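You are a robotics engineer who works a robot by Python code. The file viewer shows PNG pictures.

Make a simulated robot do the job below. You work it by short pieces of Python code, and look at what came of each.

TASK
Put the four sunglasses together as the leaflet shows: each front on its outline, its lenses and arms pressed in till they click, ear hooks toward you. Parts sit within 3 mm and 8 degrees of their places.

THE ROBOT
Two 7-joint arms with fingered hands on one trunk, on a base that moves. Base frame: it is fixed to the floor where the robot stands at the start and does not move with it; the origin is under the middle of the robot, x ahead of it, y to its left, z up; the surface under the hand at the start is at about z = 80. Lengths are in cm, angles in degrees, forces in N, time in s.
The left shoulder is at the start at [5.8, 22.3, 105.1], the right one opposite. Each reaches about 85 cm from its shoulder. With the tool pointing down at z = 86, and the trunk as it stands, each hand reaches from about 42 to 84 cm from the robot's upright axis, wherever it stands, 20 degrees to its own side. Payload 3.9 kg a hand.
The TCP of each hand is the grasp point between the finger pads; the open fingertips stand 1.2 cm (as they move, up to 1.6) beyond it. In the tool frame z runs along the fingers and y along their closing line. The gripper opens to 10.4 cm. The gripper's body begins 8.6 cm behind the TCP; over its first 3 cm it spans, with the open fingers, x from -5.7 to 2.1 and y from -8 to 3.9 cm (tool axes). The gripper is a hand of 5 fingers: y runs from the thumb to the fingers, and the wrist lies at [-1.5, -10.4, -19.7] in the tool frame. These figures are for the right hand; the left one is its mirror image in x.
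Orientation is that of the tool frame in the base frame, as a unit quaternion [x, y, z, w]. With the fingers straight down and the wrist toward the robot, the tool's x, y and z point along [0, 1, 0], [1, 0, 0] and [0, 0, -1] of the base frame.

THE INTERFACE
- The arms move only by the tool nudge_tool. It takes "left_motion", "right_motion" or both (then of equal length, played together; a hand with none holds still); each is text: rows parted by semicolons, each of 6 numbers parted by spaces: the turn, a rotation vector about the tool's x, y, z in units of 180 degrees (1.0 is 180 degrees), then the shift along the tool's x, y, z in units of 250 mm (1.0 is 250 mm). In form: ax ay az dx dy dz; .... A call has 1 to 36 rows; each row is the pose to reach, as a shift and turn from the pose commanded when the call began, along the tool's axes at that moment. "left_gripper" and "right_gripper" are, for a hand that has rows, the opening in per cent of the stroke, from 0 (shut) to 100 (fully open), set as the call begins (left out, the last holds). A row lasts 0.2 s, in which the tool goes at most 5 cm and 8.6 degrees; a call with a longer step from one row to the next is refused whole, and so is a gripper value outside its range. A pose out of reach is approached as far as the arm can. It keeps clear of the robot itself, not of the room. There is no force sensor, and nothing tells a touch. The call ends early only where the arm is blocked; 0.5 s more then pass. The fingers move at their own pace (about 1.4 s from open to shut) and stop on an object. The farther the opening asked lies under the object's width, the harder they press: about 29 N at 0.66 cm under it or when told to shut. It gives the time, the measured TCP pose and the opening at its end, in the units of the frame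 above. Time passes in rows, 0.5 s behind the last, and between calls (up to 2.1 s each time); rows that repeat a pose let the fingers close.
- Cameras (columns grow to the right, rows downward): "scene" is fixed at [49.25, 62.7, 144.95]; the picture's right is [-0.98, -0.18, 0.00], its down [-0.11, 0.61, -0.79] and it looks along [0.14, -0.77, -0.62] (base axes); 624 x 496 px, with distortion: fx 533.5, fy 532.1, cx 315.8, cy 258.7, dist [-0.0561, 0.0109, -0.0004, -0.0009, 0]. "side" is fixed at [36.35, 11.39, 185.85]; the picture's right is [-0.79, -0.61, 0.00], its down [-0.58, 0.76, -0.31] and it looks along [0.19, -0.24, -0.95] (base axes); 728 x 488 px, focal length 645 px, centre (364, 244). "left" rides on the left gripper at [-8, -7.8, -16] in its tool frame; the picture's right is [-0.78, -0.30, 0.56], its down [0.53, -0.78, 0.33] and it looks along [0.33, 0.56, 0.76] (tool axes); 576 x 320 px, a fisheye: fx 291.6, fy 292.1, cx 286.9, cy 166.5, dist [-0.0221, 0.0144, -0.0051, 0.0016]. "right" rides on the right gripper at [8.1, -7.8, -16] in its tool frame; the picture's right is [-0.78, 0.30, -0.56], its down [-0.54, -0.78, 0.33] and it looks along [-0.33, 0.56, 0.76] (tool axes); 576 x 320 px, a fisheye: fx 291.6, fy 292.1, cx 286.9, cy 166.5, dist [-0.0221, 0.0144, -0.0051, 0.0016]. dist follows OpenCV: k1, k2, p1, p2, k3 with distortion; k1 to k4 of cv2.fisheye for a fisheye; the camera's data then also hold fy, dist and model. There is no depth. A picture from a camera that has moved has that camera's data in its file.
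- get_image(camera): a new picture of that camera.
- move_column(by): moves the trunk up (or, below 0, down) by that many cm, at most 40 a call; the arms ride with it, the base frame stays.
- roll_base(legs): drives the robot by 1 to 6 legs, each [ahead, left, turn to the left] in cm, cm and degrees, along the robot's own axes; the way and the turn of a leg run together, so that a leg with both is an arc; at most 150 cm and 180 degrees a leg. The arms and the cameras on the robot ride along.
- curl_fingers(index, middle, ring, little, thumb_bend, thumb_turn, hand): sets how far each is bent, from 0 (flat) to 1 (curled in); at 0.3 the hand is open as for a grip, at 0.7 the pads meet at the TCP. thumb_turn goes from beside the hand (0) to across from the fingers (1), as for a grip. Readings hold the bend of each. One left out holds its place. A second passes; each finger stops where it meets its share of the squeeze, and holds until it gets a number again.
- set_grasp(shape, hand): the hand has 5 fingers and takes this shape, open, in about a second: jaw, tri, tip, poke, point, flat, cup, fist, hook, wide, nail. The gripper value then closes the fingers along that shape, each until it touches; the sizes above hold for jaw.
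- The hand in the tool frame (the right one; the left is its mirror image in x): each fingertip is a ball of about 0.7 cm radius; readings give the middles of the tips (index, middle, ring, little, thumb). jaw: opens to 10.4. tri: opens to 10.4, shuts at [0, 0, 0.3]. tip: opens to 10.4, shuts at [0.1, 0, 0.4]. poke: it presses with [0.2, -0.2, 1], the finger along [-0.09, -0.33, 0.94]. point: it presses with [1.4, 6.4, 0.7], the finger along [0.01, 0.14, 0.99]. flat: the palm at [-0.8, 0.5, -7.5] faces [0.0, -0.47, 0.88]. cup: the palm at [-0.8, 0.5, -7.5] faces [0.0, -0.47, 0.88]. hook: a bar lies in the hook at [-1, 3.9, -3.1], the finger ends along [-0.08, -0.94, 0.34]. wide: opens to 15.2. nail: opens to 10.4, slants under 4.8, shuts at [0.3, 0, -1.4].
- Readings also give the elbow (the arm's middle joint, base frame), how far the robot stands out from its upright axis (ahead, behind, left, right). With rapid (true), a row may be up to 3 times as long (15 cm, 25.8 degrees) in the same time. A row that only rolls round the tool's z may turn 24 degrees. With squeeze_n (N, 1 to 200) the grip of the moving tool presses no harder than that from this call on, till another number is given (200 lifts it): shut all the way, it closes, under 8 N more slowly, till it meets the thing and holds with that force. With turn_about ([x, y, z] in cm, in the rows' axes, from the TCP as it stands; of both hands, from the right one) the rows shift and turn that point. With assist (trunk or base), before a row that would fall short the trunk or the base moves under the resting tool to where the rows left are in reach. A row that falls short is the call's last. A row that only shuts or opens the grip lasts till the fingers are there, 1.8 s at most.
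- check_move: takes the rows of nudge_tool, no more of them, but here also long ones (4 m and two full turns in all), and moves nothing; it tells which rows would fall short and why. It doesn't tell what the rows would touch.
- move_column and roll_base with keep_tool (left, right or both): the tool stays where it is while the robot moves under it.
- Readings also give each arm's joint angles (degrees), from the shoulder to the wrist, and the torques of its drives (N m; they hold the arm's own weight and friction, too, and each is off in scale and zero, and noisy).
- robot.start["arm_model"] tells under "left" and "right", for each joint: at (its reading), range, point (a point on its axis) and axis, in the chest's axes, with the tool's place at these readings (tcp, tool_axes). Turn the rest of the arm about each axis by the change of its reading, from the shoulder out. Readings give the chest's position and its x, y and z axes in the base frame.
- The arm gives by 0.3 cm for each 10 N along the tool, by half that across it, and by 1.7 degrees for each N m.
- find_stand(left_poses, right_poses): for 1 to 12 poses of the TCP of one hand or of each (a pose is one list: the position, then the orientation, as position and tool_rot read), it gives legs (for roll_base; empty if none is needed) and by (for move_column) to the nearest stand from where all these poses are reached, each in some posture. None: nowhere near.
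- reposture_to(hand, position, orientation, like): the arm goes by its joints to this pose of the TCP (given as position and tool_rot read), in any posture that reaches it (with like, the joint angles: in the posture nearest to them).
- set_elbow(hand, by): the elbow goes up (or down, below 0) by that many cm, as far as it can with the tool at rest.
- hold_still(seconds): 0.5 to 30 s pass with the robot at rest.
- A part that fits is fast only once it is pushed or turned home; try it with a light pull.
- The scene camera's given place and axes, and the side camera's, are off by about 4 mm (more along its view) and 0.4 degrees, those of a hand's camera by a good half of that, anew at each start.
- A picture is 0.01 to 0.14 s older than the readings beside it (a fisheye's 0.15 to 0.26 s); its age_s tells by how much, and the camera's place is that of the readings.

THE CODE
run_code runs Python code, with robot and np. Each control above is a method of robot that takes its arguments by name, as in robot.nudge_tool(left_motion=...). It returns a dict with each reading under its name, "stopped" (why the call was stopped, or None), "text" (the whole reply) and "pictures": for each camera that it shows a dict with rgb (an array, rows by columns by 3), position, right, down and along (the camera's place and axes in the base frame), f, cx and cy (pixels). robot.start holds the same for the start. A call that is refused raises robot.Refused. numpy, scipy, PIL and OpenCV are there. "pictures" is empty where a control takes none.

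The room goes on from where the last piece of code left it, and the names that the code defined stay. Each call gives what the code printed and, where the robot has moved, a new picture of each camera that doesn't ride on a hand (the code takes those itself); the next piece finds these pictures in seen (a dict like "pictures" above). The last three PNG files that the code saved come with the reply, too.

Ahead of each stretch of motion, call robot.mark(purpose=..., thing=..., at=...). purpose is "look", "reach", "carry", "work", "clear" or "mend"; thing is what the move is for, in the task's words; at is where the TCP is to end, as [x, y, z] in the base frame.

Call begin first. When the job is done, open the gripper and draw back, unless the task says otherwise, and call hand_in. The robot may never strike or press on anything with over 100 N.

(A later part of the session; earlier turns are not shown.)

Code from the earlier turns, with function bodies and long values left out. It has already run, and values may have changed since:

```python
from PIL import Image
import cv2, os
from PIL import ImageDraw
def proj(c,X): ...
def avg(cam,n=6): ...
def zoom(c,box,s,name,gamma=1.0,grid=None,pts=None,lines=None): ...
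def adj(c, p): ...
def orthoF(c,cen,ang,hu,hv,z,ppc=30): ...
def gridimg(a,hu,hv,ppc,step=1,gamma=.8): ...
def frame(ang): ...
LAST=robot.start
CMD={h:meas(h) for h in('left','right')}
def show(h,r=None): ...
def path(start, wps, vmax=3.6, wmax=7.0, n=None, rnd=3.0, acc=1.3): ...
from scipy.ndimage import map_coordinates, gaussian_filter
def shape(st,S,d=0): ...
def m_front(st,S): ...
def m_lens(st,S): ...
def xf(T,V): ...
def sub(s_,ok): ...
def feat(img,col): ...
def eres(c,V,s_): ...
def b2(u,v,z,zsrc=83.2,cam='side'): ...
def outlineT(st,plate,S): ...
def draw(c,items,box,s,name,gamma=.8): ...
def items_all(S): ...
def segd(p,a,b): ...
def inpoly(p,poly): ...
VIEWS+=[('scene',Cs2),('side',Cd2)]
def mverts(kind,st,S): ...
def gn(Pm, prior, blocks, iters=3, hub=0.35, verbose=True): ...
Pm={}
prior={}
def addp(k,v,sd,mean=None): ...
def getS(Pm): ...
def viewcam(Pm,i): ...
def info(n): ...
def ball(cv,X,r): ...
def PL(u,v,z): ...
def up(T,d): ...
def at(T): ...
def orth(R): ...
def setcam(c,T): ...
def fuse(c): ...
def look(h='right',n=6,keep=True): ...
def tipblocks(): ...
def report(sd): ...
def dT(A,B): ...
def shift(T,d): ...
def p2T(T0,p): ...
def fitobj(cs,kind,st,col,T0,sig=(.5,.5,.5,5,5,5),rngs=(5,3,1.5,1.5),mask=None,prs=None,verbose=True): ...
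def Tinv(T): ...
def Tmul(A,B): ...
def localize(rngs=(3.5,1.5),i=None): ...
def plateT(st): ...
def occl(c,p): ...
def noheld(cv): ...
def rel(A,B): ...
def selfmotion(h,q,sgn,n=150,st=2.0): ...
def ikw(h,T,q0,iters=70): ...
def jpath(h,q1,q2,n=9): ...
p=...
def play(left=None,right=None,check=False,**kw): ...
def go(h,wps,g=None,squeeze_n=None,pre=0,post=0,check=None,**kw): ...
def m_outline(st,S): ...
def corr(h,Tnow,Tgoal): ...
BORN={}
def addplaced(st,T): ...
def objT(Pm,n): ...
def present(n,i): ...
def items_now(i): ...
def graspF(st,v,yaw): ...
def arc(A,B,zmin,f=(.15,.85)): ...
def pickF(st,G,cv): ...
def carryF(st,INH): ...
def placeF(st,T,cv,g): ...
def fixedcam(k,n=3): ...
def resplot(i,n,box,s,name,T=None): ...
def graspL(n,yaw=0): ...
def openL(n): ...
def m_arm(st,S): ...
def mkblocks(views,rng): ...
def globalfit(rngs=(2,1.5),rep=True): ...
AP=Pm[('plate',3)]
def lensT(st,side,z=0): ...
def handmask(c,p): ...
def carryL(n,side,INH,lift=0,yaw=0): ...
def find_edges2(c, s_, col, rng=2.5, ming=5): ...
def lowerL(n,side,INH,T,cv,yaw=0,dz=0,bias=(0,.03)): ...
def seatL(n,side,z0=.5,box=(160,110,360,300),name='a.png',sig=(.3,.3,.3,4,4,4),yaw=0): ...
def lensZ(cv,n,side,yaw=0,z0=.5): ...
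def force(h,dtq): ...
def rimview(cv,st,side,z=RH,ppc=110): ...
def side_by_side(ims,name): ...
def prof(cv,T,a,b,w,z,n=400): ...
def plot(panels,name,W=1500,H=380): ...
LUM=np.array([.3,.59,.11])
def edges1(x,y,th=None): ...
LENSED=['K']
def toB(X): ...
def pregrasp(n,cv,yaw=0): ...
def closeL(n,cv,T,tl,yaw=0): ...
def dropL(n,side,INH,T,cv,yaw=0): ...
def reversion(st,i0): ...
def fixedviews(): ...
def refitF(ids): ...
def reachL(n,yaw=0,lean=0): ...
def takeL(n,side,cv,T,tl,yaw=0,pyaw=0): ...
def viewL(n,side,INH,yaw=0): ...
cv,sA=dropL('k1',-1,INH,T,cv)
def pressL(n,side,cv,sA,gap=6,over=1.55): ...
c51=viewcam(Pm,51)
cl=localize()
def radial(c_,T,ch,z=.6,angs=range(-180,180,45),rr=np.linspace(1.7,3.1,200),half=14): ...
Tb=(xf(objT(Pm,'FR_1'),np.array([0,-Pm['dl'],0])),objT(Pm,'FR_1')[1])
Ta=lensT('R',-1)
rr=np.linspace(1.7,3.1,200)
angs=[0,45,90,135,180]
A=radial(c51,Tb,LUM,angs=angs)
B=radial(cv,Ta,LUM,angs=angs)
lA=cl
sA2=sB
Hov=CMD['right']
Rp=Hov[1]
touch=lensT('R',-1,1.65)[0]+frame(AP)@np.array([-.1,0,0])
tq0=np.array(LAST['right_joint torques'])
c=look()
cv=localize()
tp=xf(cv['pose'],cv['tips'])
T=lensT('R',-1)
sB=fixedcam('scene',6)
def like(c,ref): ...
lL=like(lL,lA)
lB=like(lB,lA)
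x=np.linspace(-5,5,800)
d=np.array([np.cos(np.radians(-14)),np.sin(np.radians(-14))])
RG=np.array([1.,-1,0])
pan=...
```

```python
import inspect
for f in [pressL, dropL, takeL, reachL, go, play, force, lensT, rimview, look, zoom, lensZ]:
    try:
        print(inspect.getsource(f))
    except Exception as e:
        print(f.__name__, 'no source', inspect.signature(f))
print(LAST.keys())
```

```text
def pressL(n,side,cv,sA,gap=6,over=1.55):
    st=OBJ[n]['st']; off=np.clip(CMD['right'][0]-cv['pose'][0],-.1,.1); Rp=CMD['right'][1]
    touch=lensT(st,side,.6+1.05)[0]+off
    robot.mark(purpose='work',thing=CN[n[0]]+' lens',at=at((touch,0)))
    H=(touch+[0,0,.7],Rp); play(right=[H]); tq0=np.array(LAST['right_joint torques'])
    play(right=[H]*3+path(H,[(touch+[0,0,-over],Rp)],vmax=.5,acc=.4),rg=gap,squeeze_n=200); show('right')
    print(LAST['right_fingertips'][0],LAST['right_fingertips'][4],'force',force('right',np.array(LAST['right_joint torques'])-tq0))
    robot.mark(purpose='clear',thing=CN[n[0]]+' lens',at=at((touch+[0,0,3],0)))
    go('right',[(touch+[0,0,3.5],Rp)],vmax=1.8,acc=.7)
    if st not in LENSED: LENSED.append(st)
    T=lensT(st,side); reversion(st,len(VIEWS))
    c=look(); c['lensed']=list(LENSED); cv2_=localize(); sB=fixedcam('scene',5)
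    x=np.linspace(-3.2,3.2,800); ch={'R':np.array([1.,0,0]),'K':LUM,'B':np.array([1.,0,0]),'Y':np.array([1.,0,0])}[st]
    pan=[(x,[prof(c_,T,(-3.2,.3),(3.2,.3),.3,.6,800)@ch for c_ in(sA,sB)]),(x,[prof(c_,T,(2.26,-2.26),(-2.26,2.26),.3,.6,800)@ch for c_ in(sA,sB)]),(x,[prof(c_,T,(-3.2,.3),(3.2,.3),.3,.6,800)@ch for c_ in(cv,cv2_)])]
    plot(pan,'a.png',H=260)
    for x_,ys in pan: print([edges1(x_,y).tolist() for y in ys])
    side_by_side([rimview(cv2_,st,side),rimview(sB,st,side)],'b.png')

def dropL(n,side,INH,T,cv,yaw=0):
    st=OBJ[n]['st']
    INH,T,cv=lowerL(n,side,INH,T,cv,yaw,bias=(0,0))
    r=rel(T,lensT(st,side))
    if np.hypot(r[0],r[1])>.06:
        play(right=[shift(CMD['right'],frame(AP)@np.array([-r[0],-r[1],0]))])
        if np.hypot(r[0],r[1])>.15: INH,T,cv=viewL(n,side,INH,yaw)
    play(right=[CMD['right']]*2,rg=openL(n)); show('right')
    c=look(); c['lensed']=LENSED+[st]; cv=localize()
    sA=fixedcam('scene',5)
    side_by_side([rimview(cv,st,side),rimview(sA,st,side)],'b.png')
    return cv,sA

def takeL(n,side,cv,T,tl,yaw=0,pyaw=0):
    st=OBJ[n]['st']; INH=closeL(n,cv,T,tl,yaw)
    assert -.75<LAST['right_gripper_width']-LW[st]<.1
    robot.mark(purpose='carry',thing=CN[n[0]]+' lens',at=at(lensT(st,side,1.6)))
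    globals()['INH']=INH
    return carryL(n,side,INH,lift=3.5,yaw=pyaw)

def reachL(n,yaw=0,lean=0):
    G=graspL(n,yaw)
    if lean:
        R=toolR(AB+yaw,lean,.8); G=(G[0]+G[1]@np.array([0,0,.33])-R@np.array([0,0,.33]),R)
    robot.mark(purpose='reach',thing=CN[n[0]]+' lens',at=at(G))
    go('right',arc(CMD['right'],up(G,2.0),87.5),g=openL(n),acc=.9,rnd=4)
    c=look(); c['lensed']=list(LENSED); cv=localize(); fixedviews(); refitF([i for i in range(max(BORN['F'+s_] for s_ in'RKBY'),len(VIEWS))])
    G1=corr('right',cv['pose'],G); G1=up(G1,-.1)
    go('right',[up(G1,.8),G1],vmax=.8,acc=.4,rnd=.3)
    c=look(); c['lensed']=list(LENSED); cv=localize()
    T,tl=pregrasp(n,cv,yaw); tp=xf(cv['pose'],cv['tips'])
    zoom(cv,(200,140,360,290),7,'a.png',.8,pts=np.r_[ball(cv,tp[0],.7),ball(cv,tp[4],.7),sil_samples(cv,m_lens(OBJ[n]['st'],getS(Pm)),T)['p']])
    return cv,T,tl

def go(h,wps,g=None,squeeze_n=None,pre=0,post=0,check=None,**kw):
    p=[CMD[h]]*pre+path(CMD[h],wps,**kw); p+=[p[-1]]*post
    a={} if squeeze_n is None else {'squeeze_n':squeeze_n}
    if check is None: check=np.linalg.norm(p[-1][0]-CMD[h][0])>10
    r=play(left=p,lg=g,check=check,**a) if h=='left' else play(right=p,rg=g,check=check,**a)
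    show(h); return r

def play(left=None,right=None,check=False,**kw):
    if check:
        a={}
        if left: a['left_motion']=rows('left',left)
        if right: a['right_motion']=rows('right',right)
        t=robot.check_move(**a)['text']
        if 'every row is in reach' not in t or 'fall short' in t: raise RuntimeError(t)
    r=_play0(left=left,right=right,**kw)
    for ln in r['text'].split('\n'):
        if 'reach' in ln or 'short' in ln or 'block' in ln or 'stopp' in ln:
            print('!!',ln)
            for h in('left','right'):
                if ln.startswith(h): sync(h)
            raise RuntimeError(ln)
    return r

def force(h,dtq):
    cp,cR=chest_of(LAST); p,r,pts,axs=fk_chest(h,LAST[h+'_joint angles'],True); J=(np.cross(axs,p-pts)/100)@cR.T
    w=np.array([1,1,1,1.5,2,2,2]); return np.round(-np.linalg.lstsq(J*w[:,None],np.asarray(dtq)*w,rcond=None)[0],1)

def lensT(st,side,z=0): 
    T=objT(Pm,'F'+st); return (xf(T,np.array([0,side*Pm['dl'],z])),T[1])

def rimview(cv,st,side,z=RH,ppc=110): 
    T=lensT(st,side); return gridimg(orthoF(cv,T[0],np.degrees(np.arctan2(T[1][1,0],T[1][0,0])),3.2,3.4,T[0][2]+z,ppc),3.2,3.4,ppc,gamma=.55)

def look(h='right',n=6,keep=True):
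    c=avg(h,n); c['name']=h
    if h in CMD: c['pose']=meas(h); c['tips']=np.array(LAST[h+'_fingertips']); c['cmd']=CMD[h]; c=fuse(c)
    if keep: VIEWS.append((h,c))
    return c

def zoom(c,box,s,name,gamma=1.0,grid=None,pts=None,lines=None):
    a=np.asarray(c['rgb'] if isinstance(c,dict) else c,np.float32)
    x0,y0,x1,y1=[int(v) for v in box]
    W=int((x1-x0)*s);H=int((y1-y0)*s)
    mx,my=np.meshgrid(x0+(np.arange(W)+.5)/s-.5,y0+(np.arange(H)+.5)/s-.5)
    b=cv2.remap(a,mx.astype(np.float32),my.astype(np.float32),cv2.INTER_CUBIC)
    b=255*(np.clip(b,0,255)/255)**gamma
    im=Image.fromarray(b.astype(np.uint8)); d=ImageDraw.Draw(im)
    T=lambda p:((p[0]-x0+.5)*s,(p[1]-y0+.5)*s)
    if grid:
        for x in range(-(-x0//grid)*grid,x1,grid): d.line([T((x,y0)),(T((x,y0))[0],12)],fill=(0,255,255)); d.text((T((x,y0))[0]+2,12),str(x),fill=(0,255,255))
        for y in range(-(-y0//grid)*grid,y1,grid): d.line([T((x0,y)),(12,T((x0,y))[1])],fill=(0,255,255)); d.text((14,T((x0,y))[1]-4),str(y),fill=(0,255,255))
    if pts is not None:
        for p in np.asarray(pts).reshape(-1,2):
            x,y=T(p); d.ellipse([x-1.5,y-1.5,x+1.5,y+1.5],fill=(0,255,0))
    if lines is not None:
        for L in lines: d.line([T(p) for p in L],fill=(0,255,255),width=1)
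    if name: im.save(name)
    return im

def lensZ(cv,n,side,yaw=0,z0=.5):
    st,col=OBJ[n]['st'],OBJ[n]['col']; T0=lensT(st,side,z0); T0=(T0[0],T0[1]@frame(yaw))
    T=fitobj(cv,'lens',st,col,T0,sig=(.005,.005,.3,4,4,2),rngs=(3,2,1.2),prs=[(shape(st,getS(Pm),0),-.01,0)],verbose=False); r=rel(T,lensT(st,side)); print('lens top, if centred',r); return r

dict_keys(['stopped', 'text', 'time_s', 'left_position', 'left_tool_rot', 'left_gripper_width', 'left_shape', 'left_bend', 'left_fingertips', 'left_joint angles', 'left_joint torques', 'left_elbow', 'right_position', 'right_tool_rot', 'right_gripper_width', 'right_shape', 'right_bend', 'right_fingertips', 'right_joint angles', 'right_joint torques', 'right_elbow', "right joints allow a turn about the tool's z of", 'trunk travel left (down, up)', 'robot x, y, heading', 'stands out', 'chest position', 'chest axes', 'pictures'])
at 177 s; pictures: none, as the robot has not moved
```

```python
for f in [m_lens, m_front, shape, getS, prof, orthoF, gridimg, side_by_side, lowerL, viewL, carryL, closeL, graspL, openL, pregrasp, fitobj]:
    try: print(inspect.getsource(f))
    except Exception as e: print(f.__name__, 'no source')
print({k:(np.round(v,3) if np.ndim(v)==0 else np.round(v,2).tolist()) for k,v in Pm.items() if not k.startswith('v')})
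cs_=fixedcam('scene',12); cl_=avg('left',12); cr_=avg('right',12); cd_=fixedcam('side',12)
T=lensT('R',-1)
p=proj(cs_,T[0]); print(p)
zoom(cs_,(p[0]-60,p[1]-40,p[0]+60,p[1]+40),10,'a.png',.7)
p=proj(cl_,T[0]); print(p)
zoom(cl_,(p[0]-70,p[1]-40,p[0]+70,p[1]+40),9,'b.png',.7)
zoom(cr_,(150,100,420,320),4.5,'c.png',.7)
```

```text
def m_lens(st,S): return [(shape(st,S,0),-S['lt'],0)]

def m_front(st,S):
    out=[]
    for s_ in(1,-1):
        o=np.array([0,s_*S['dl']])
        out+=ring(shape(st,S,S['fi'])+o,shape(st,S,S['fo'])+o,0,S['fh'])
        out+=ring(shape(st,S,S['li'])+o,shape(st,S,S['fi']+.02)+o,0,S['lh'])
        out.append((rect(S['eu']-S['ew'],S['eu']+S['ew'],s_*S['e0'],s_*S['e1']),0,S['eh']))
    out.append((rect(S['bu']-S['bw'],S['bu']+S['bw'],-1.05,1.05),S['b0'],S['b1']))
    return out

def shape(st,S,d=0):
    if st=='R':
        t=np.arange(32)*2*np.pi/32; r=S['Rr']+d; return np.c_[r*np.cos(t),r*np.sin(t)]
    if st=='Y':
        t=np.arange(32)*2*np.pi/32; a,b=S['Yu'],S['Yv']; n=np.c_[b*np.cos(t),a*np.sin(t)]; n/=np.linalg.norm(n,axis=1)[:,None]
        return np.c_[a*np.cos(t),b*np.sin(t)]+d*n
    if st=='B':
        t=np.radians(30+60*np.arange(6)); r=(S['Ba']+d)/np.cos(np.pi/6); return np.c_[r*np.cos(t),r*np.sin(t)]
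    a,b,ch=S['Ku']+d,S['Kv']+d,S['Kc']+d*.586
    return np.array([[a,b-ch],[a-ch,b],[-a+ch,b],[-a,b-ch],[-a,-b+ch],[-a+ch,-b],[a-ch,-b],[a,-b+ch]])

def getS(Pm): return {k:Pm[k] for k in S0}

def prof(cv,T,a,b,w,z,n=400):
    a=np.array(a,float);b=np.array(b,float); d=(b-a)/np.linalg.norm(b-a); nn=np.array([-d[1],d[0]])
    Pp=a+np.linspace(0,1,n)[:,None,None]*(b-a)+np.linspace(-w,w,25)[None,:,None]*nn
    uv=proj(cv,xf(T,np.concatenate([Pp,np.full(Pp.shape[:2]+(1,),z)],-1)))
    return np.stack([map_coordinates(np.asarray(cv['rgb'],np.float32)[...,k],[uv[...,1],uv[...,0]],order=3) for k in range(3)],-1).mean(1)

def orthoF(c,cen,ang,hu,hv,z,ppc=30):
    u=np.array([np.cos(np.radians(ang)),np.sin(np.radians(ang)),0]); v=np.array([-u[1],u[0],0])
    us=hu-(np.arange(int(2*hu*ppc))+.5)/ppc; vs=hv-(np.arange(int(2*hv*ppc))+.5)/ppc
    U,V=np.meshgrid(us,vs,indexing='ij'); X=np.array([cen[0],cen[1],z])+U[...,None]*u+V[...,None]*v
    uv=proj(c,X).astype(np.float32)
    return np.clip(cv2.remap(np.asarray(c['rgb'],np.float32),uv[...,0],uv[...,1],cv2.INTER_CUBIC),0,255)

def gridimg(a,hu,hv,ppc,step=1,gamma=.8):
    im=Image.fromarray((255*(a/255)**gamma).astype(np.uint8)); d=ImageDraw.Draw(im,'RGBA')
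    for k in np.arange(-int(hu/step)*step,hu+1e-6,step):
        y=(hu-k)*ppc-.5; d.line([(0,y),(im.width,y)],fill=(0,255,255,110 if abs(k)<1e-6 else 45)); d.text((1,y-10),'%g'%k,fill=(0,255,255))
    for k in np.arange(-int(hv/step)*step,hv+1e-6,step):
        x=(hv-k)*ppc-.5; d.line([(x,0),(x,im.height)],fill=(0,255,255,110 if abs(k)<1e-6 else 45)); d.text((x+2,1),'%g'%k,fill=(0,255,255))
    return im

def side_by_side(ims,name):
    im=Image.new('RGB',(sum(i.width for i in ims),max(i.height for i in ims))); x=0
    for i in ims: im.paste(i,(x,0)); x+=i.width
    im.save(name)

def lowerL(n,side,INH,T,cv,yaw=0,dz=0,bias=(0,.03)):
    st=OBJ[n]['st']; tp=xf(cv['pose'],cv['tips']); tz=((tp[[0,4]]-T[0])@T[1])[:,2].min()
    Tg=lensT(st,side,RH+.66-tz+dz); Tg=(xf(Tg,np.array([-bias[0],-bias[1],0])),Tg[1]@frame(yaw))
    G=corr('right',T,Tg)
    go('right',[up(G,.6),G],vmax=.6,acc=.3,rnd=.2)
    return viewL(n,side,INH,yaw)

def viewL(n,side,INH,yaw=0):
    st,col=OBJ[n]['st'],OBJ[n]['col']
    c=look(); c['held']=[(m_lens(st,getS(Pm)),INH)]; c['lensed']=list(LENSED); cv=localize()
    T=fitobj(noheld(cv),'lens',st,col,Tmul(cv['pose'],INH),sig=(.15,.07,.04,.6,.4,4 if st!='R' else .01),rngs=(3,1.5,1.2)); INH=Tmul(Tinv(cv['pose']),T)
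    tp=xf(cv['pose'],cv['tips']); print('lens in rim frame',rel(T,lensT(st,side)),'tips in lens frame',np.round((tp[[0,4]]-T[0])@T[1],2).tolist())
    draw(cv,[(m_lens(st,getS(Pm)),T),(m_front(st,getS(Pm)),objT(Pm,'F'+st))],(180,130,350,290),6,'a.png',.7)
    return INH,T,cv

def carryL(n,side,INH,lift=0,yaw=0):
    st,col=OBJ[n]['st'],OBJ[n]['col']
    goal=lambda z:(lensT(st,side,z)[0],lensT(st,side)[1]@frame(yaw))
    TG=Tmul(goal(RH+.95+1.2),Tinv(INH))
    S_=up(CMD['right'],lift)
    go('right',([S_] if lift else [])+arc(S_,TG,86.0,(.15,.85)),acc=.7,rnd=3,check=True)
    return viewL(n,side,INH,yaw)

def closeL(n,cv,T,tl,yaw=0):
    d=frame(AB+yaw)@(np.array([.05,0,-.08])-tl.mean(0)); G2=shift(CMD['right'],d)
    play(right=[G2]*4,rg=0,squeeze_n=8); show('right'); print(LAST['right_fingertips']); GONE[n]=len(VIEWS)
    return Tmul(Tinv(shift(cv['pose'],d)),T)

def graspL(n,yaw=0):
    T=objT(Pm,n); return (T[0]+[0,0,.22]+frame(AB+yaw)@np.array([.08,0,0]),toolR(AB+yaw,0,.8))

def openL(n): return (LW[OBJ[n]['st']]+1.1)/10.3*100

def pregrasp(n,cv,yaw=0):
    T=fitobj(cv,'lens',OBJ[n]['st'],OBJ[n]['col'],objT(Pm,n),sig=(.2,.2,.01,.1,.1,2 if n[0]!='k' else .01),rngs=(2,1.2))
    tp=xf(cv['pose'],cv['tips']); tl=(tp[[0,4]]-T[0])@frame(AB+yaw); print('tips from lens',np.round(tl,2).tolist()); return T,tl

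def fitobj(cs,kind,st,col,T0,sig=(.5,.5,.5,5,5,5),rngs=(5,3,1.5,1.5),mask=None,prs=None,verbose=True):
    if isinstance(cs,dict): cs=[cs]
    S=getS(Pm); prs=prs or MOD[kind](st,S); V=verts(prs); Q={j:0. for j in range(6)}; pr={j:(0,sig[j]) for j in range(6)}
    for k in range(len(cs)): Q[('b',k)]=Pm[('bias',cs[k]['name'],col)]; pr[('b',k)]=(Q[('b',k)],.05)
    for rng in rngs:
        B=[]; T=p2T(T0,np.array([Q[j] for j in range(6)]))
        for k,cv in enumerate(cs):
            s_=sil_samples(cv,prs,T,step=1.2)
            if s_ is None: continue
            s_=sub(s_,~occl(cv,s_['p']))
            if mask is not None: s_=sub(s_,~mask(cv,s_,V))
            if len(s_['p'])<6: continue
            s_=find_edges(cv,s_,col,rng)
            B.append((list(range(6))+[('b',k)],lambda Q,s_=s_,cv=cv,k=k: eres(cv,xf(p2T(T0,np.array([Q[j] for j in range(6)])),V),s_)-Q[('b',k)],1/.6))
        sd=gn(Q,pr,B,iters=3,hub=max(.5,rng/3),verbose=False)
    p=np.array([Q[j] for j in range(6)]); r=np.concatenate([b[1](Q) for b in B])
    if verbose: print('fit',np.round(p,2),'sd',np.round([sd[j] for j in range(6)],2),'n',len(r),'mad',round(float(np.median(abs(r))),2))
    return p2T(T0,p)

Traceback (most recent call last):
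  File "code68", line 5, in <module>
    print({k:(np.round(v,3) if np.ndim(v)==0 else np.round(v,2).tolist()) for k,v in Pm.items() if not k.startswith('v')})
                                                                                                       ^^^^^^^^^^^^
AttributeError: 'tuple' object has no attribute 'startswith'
at 177 s; pictures: none, as the robot has not moved
```

```python
print({k:round(float(v),3) for k,v in getS(Pm).items()})
cs_=fixedcam('scene',12); cl_=avg('left',12); cr_=avg('right',12); cd_=fixedcam('side',12)
T=lensT('R',-1)
p=proj(cs_,T[0]); print(p)
zoom(cs_,(p[0]-60,p[1]-40,p[0]+60,p[1]+40),10,'a.png',.7)
p=proj(cl_,T[0]); print(p)
zoom(cl_,(p[0]-70,p[1]-40,p[0]+70,p[1]+40),9,'b.png',.7)
zoom(cr_,(150,100,420,320),4.5,'c.png',.7)
```

```text
{'Rr': 2.238, 'Yu': 1.533, 'Yv': 2.277, 'Ba': 2.028, 'Ku': 1.794, 'Kv': 2.299, 'Kc': 0.416, 'dl': 3.347, 'oi': 0.025, 'oo': 0.451, 'eu': 0.594, 'fi': 0.114, 'fo': 0.447, 'fh': 0.602, 'li': -0.196, 'lh': 0.047, 'ew': 0.774, 'e0': 5.904, 'e1': 7.346, 'eh': 0.948, 'bu': 0.915, 'bw': 0.261, 'b0': 0.003, 'b1': 0.469, 'lt': 0.132, 'aL': 9.551, 'aw0': 0.575, 'aw1': 0.378, 'aw2': 0.403, 'aa': 33.345, 'ah': 3.989, 'at': 0.378, 'ak': -0.033, 'px': 5.192, 'py': 8.79}
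[274.09164377 324.16171929]
[308.80168185  77.25272861]
at 177 s; pictures: a.png, b.png, c.png
```

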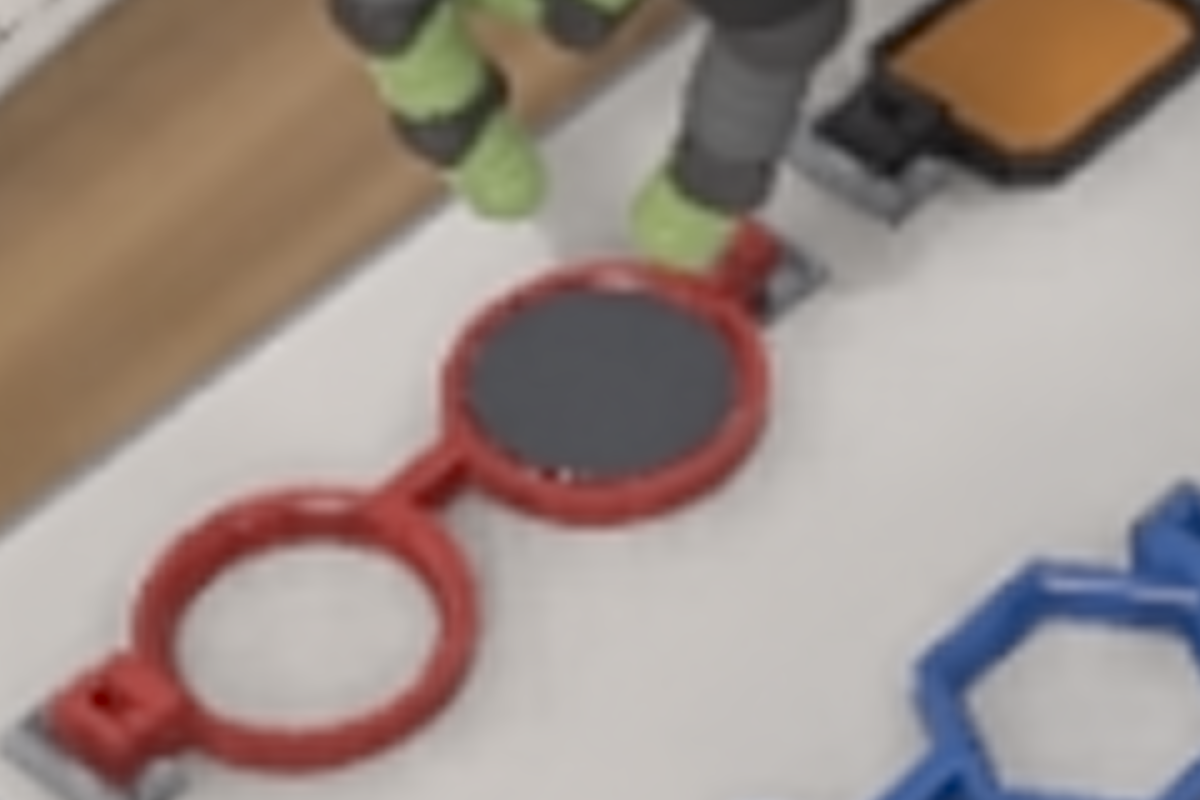

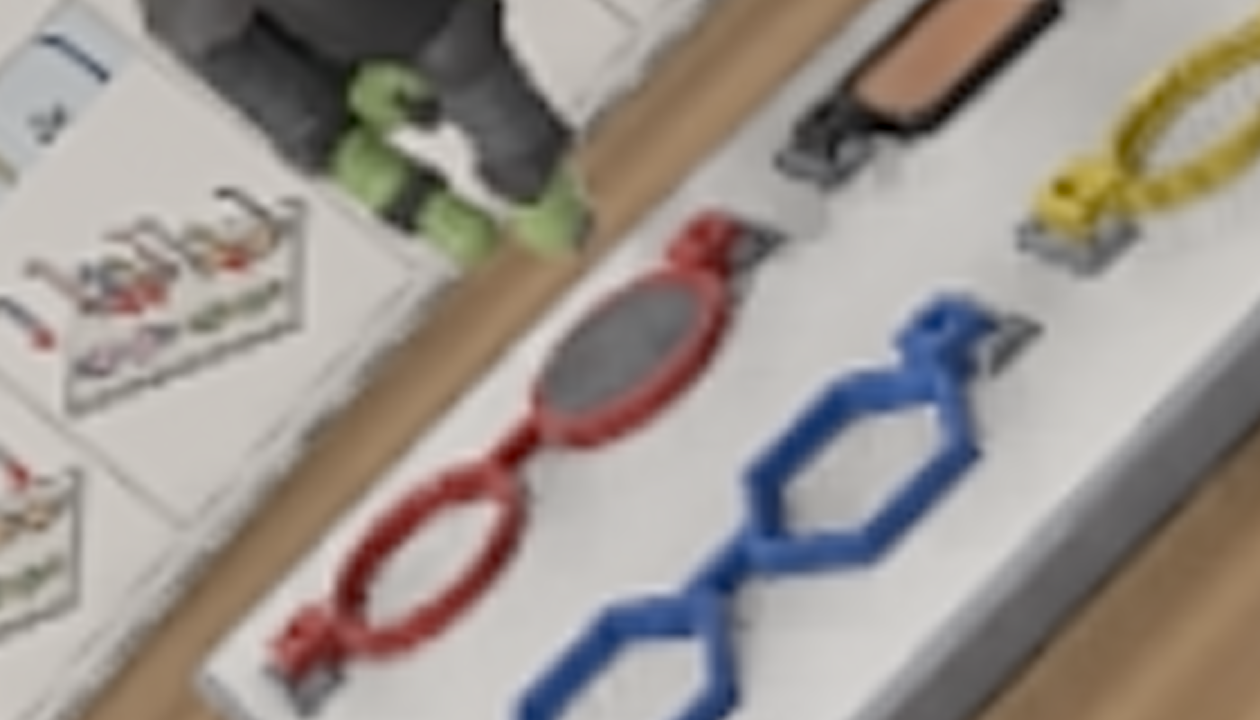

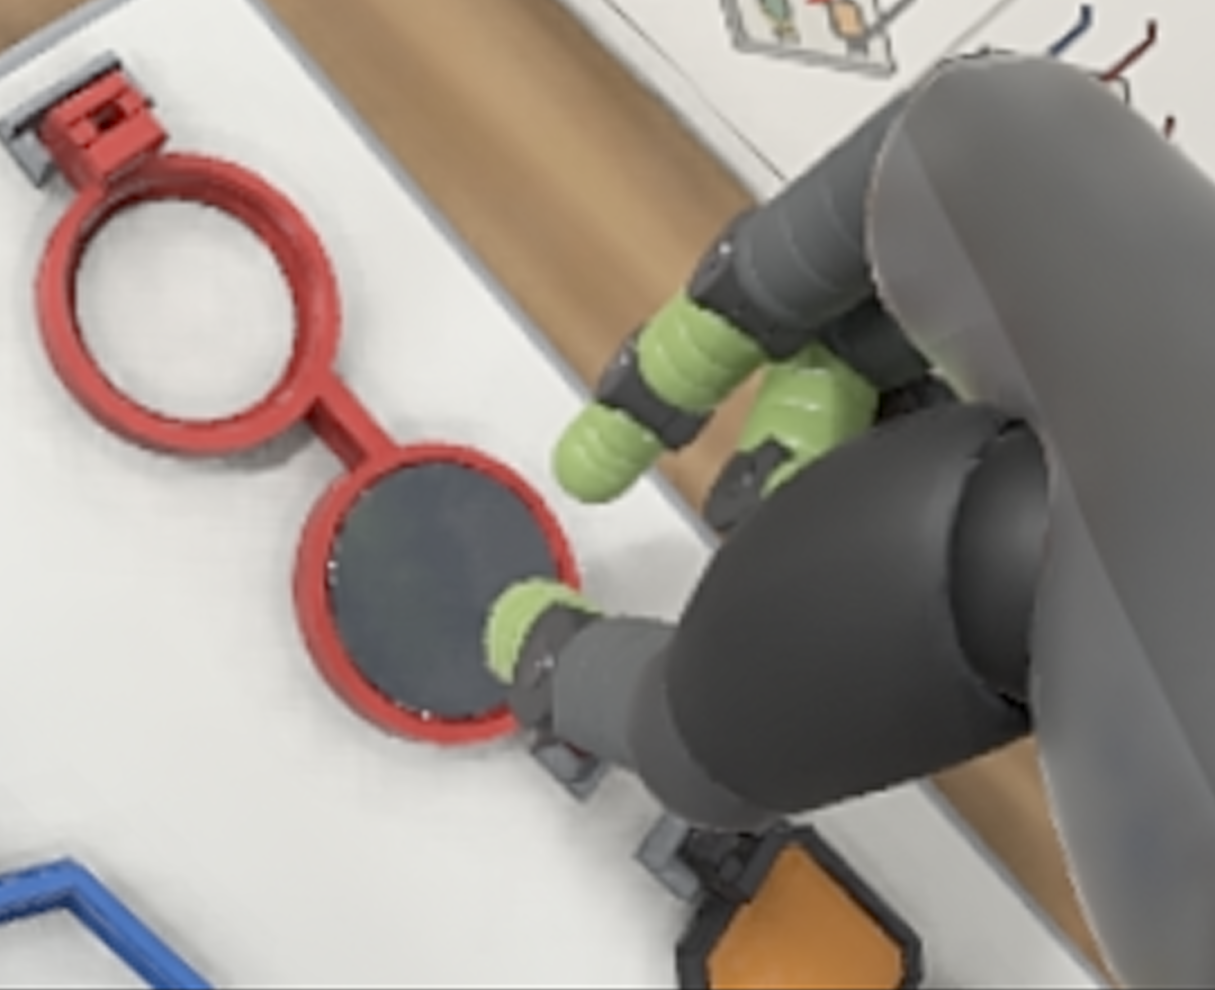

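```python
zoom(cr_,(210,190,290,275),12,'a.png',.7)
zoom(cr_,(152,110,235,205),11,'b.png',.7)
cv=viewcam(Pm,len(VIEWS)-1)
print(cv['position'],T[0], (cv['position']-T[0])@T[1], (cs_['position']-T[0])@T[1], (cl_['position']-T[0])@T[1])
side_by_side([rimview(cv,'R',-1),rimview(cv,'R',1)],'c.png')
```

```text
[60.66924318 12.08281069 99.23570381] [67.14910823  2.96970563 81.87073898] [-10.22986084   4.5152278   17.36496484] [-45.46695333  42.12624631  62.84443891] [-53.52683275  10.42392689  27.65926102]
at 177 s; pictures: a.png, b.png, c.png
```

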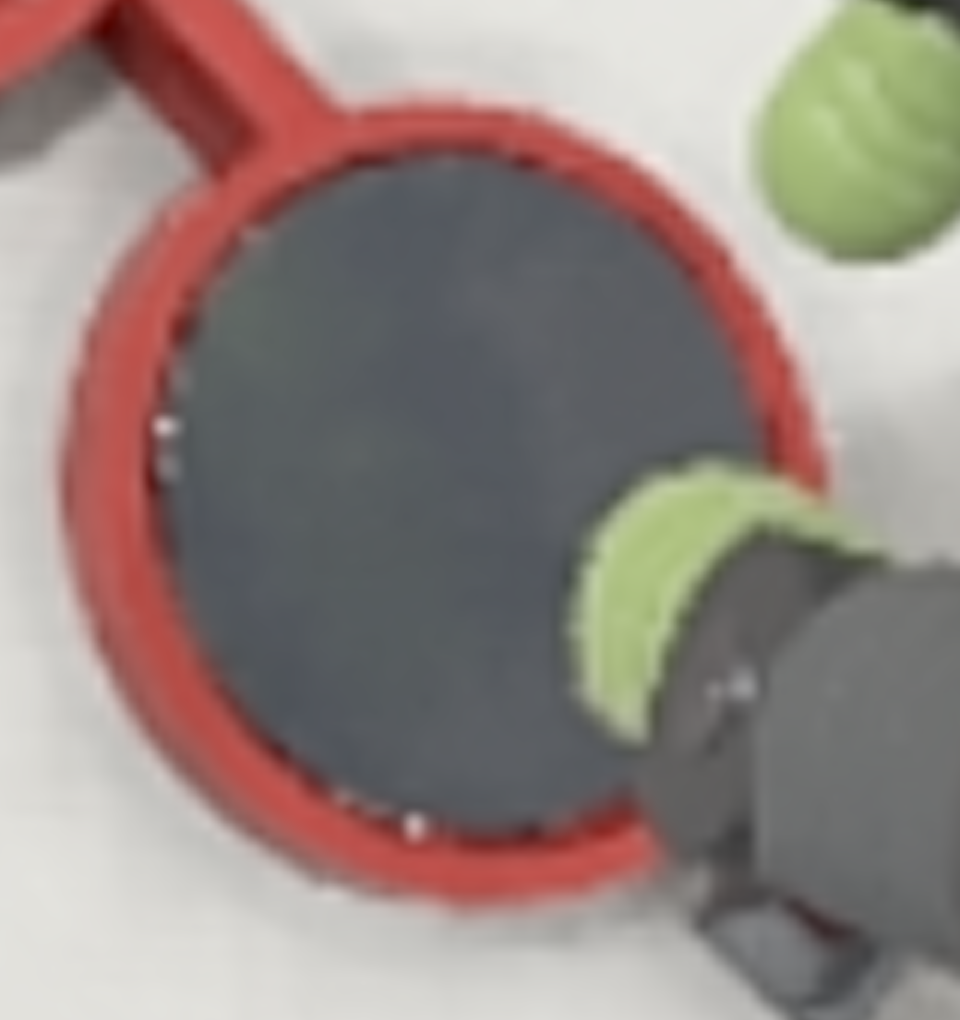

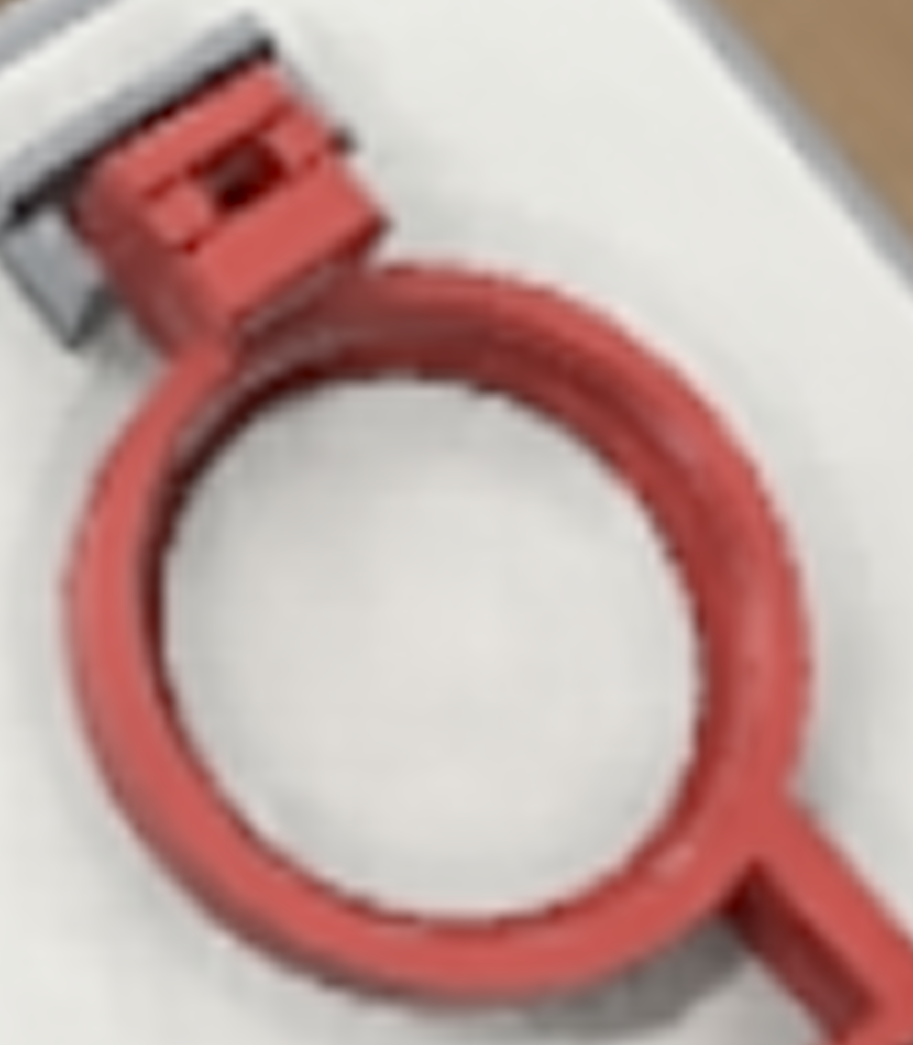

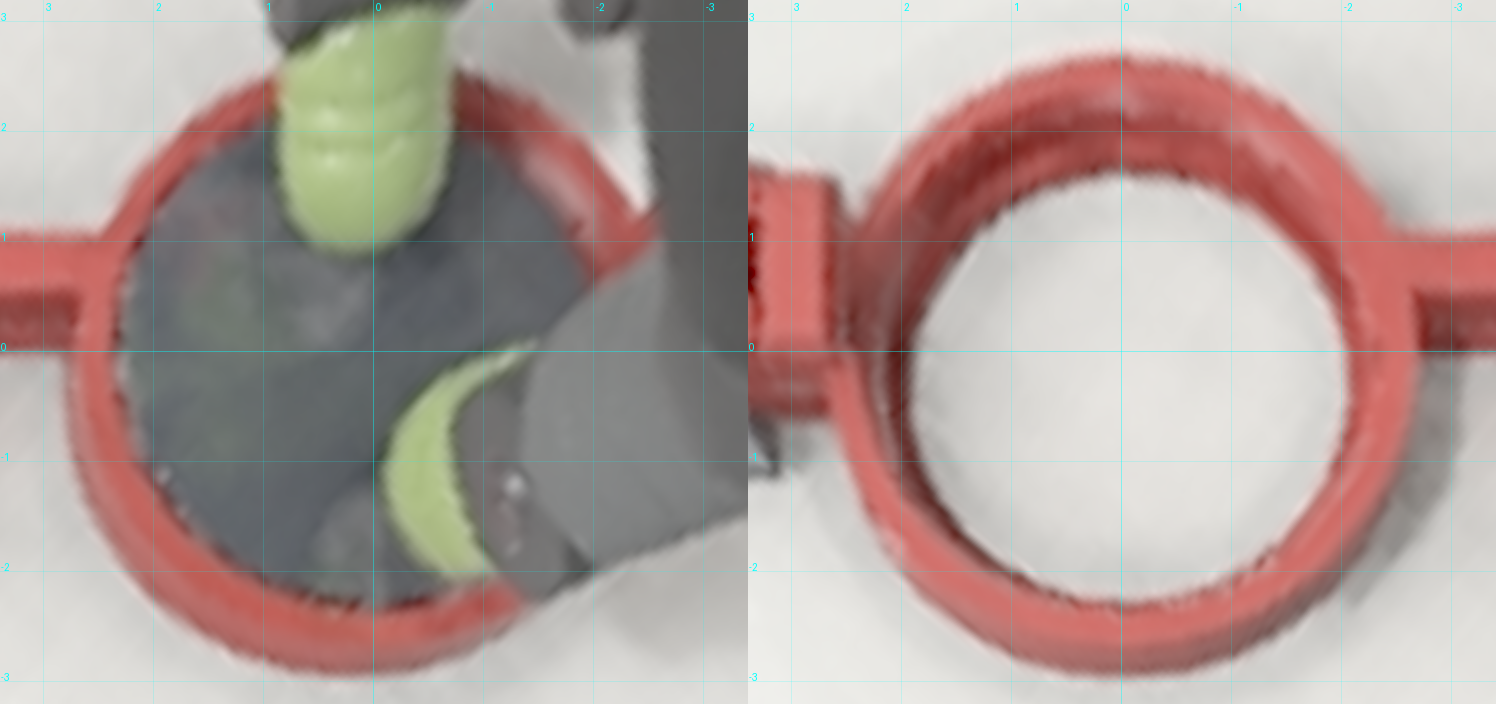

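```python
TR=lensT('R',-1)
for i in range(40,len(VIEWS)):
    n_,c_=VIEWS[i]
    if n_=='right':
        cv=viewcam(Pm,i); tp=xf(cv['pose'],cv['tips'])
        print(i,np.round((tp[[0,4]]-TR[0])@TR[1],2).tolist(),'read',np.round((xf(c_['pose'],c_['tips'])[[0,4]]-TR[0])@TR[1],2)[:,2],'cmd z',round(c_['cmd'][0][2]-TR[0][2],2),'tcp z',round(cv['pose'][0][2]-TR[0][2],2))
    else: print(i,n_)
```

```text
40 [[2.4, -10.94, 2.68], [-2.17, -11.04, 2.68]] read [2.71 2.72] cmd z 3.04 tcp z 3.07
41 [[2.26, -11.02, 1.22], [-2.33, -10.97, 1.34]] read [1.26 1.38] cmd z 1.64 tcp z 1.63
42 [[3.15, -10.98, 1.24], [-3.17, -10.79, 1.25]] read [1.26 1.26] cmd z 1.64 tcp z 1.6
43 [[3.18, -10.84, 4.57], [-3.02, -10.75, 4.64]] read [4.73 4.8 ] cmd z 5.19 tcp z 5.0
44 [[-8.62, -59.49, 1.92], [-14.92, -62.78, 1.82]] read [1.84 1.75] cmd z 2.32 tcp z 2.29
45 scene
46 side
47 [[-8.42, -59.53, -0.03], [-14.7, -62.88, -0.07]] read [-0.18 -0.22] cmd z 0.25 tcp z 0.37
48 [[2.55, 1.04, 2.62], [-2.68, -0.85, 2.71]] read [2.62 2.71] cmd z 3.1 tcp z 2.96
49 [[2.64, 0.8, 1.44], [-2.59, -1.08, 1.54]] read [1.37 1.47] cmd z 1.74 tcp z 1.79
50 [[2.62, 0.9, 1.29], [-2.61, -0.98, 1.38]] read [1.32 1.41] cmd z 1.74 tcp z 1.64
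51 [[3.31, 1.33, 1.33], [-3.39, -1.06, 1.34]] read [1.36 1.37] cmd z 1.74 tcp z 1.62
52 [[0.93, 0.52, 4.75], [-0.94, -0.22, 4.79]] read [4.92 4.96] cmd z 5.25 tcp z 5.12
53 left
54 [[1.26, 0.33, 1.57], [-1.44, -0.61, 1.39]] read [1.5  1.32] cmd z 0.05 tcp z 1.74
at 177 s; pictures: none, as the robot has not moved
```

```python
print('FR',rel(objT(Pm,'FR'),plateT('R')),'FK',rel(objT(Pm,'FK'),plateT('K')),'FB',rel(objT(Pm,'FB'),plateT('B')),'FY',rel(objT(Pm,'FY'),plateT('Y')))
c=look(n=16); c['lensed']=list(LENSED); cvH=localize()
def polar(c_,T,z=.6,r0=1.5,r1=3.1,W=1440,H=260,gamma=.7):
    t=np.radians(180-360*(np.arange(W)+.5)/W); rr=r1-(r1-r0)*(np.arange(H)+.5)/H
    X=np.stack([rr[:,None]*np.cos(t),rr[:,None]*np.sin(t),np.full((H,W),z)],-1); uv=proj(c_,xf(T,X)).astype(np.float32)
    a=np.clip(cv2.remap(np.asarray(c_['rgb'],np.float32),uv[...,0],uv[...,1],cv2.INTER_CUBIC),0,255)
    im=Image.fromarray((255*(a/255)**gamma).astype(np.uint8)); d=ImageDraw.Draw(im,'RGBA')
    for r in np.arange(1.6,3.1,.2):
        y=(r1-r)/(r1-r0)*H; d.line([(0,y),(W,y)],fill=(0,255,255,70)); d.text((1,y-10),'%.1f'%r,fill=(0,255,255))
    for a_ in range(-150,180,30):
        x=(180-a_)/360*W; d.line([(x,0),(x,12)],fill=(0,0,255)); d.text((x+2,1),str(a_),fill=(0,0,255))
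    return im
def stack(ims,name):
    im=Image.new('RGB',(max(i.width for i in ims),sum(i.height for i in ims))); y=0
    for i in ims: im.paste(i,(0,y)); y+=i.height
    im.save(name)
csA=adj(cs_,np.array([Pm[('scene',j)] for j in range(6)])) if 'adjusted' not in cs_ else cs_
stack([polar(cvH,lensT('R',-1)),polar(cvH,lensT('R',1)),polar(cs_,lensT('R',-1)),polar(cs_,lensT('R',1))],'a.png')
print((cvH['position']-TR[0])@TR[1])
```

```text
FR [ 0.04 -0.04  0.    0.    0.   -0.33] FK [-0.06 -0.05  0.    0.    0.   -0.02] FB [ 0.03 -0.04  0.    0.    0.   -0.  ] FY [ 0.06 -0.04  0.    0.    0.    0.07]
n 961 mad 0.258 step 0.002
view 55 [ 0.1  -0.02 -0.15 -0.09  0.02 -0.2 ] true-cmd [-0.09 -0.01 -0.21 -0.2  -0.03 -0.3 ]
[-10.05437029   4.91934589  20.75638737]
at 177 s; pictures: a.png
```

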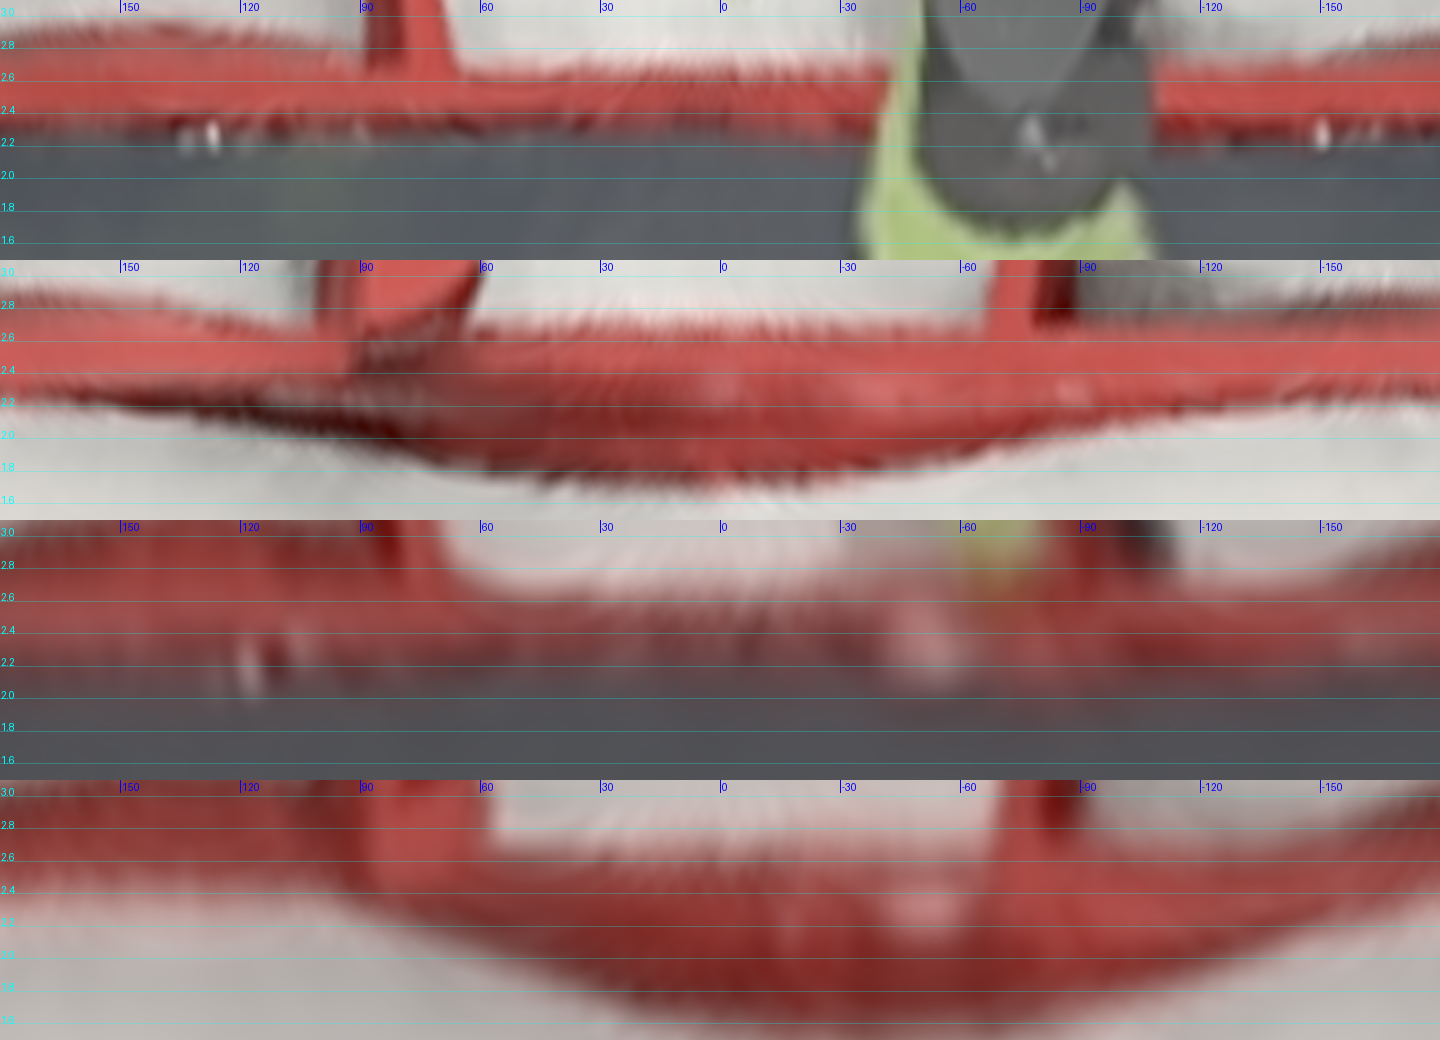

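```python
TR=lensT('R',-1); off=np.array([.07,0,.1])
W=lambda u,v,z:(xf(TR,np.array([u,v,z]))+off,Rp)
robot.mark(purpose='mend',thing='grey lens',at=at(W(-.15,-.25,1.5)))
tq0=np.array(LAST['right_joint torques'])
p=path(CMD['right'],[W(.18,.3,2.6),W(.18,.3,1.45)],vmax=1.2,acc=.5,rnd=.3)
p+=path(p[-1],[W(-.2,-.35,1.1)],vmax=.25,acc=.2)
p+=path(p[-1],[W(-.15,-.25,.35)],vmax=.4,acc=.3)
play(right=p); show('right')
print('force',force('right',np.array(LAST['right_joint torques'])-tq0))
c=look(n=10); c['lensed']=list(LENSED); cv=localize(); tp=xf(cv['pose'],cv['tips'])
print(np.round((tp[[0,4]]-TR[0])@TR[1],2).tolist(),'read',np.round((xf(c['pose'],c['tips'])[[0,4]]-TR[0])@TR[1],2)[:,2])
cs2=fixedcam('scene',10)
stack([polar(cvH,TR),polar(cv,TR),polar(cs_,TR),polar(cs2,TR)],'a.png')
side_by_side([rimview(cv,'R',-1),rimview(cs2,'R',-1)],'b.png')
```

```text
right t 180.5 pos [67.07  2.71 83.41] meas-cmd [ 0.11 -0.12  1.09] [ 0.28 -0.89 -0.15] w 1.41 q [79.4, 18.1, -58.0, 71.9, 32.1, -83.1, 52.9]
force [-0.1 -1.9 16.9]
n 1072 mad 0.28 step 0.01
view 56 [-0.02  0.04  0.02 -0.14  0.09 -0.25] true-cmd [ 0.05 -0.07  1.07  0.03 -0.84 -0.35]
[[0.49, 0.18, 1.54], [-0.74, -0.57, 1.34]] read [1.52 1.33]
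at 181 s; pictures: scene, side, a.png, b.png
```

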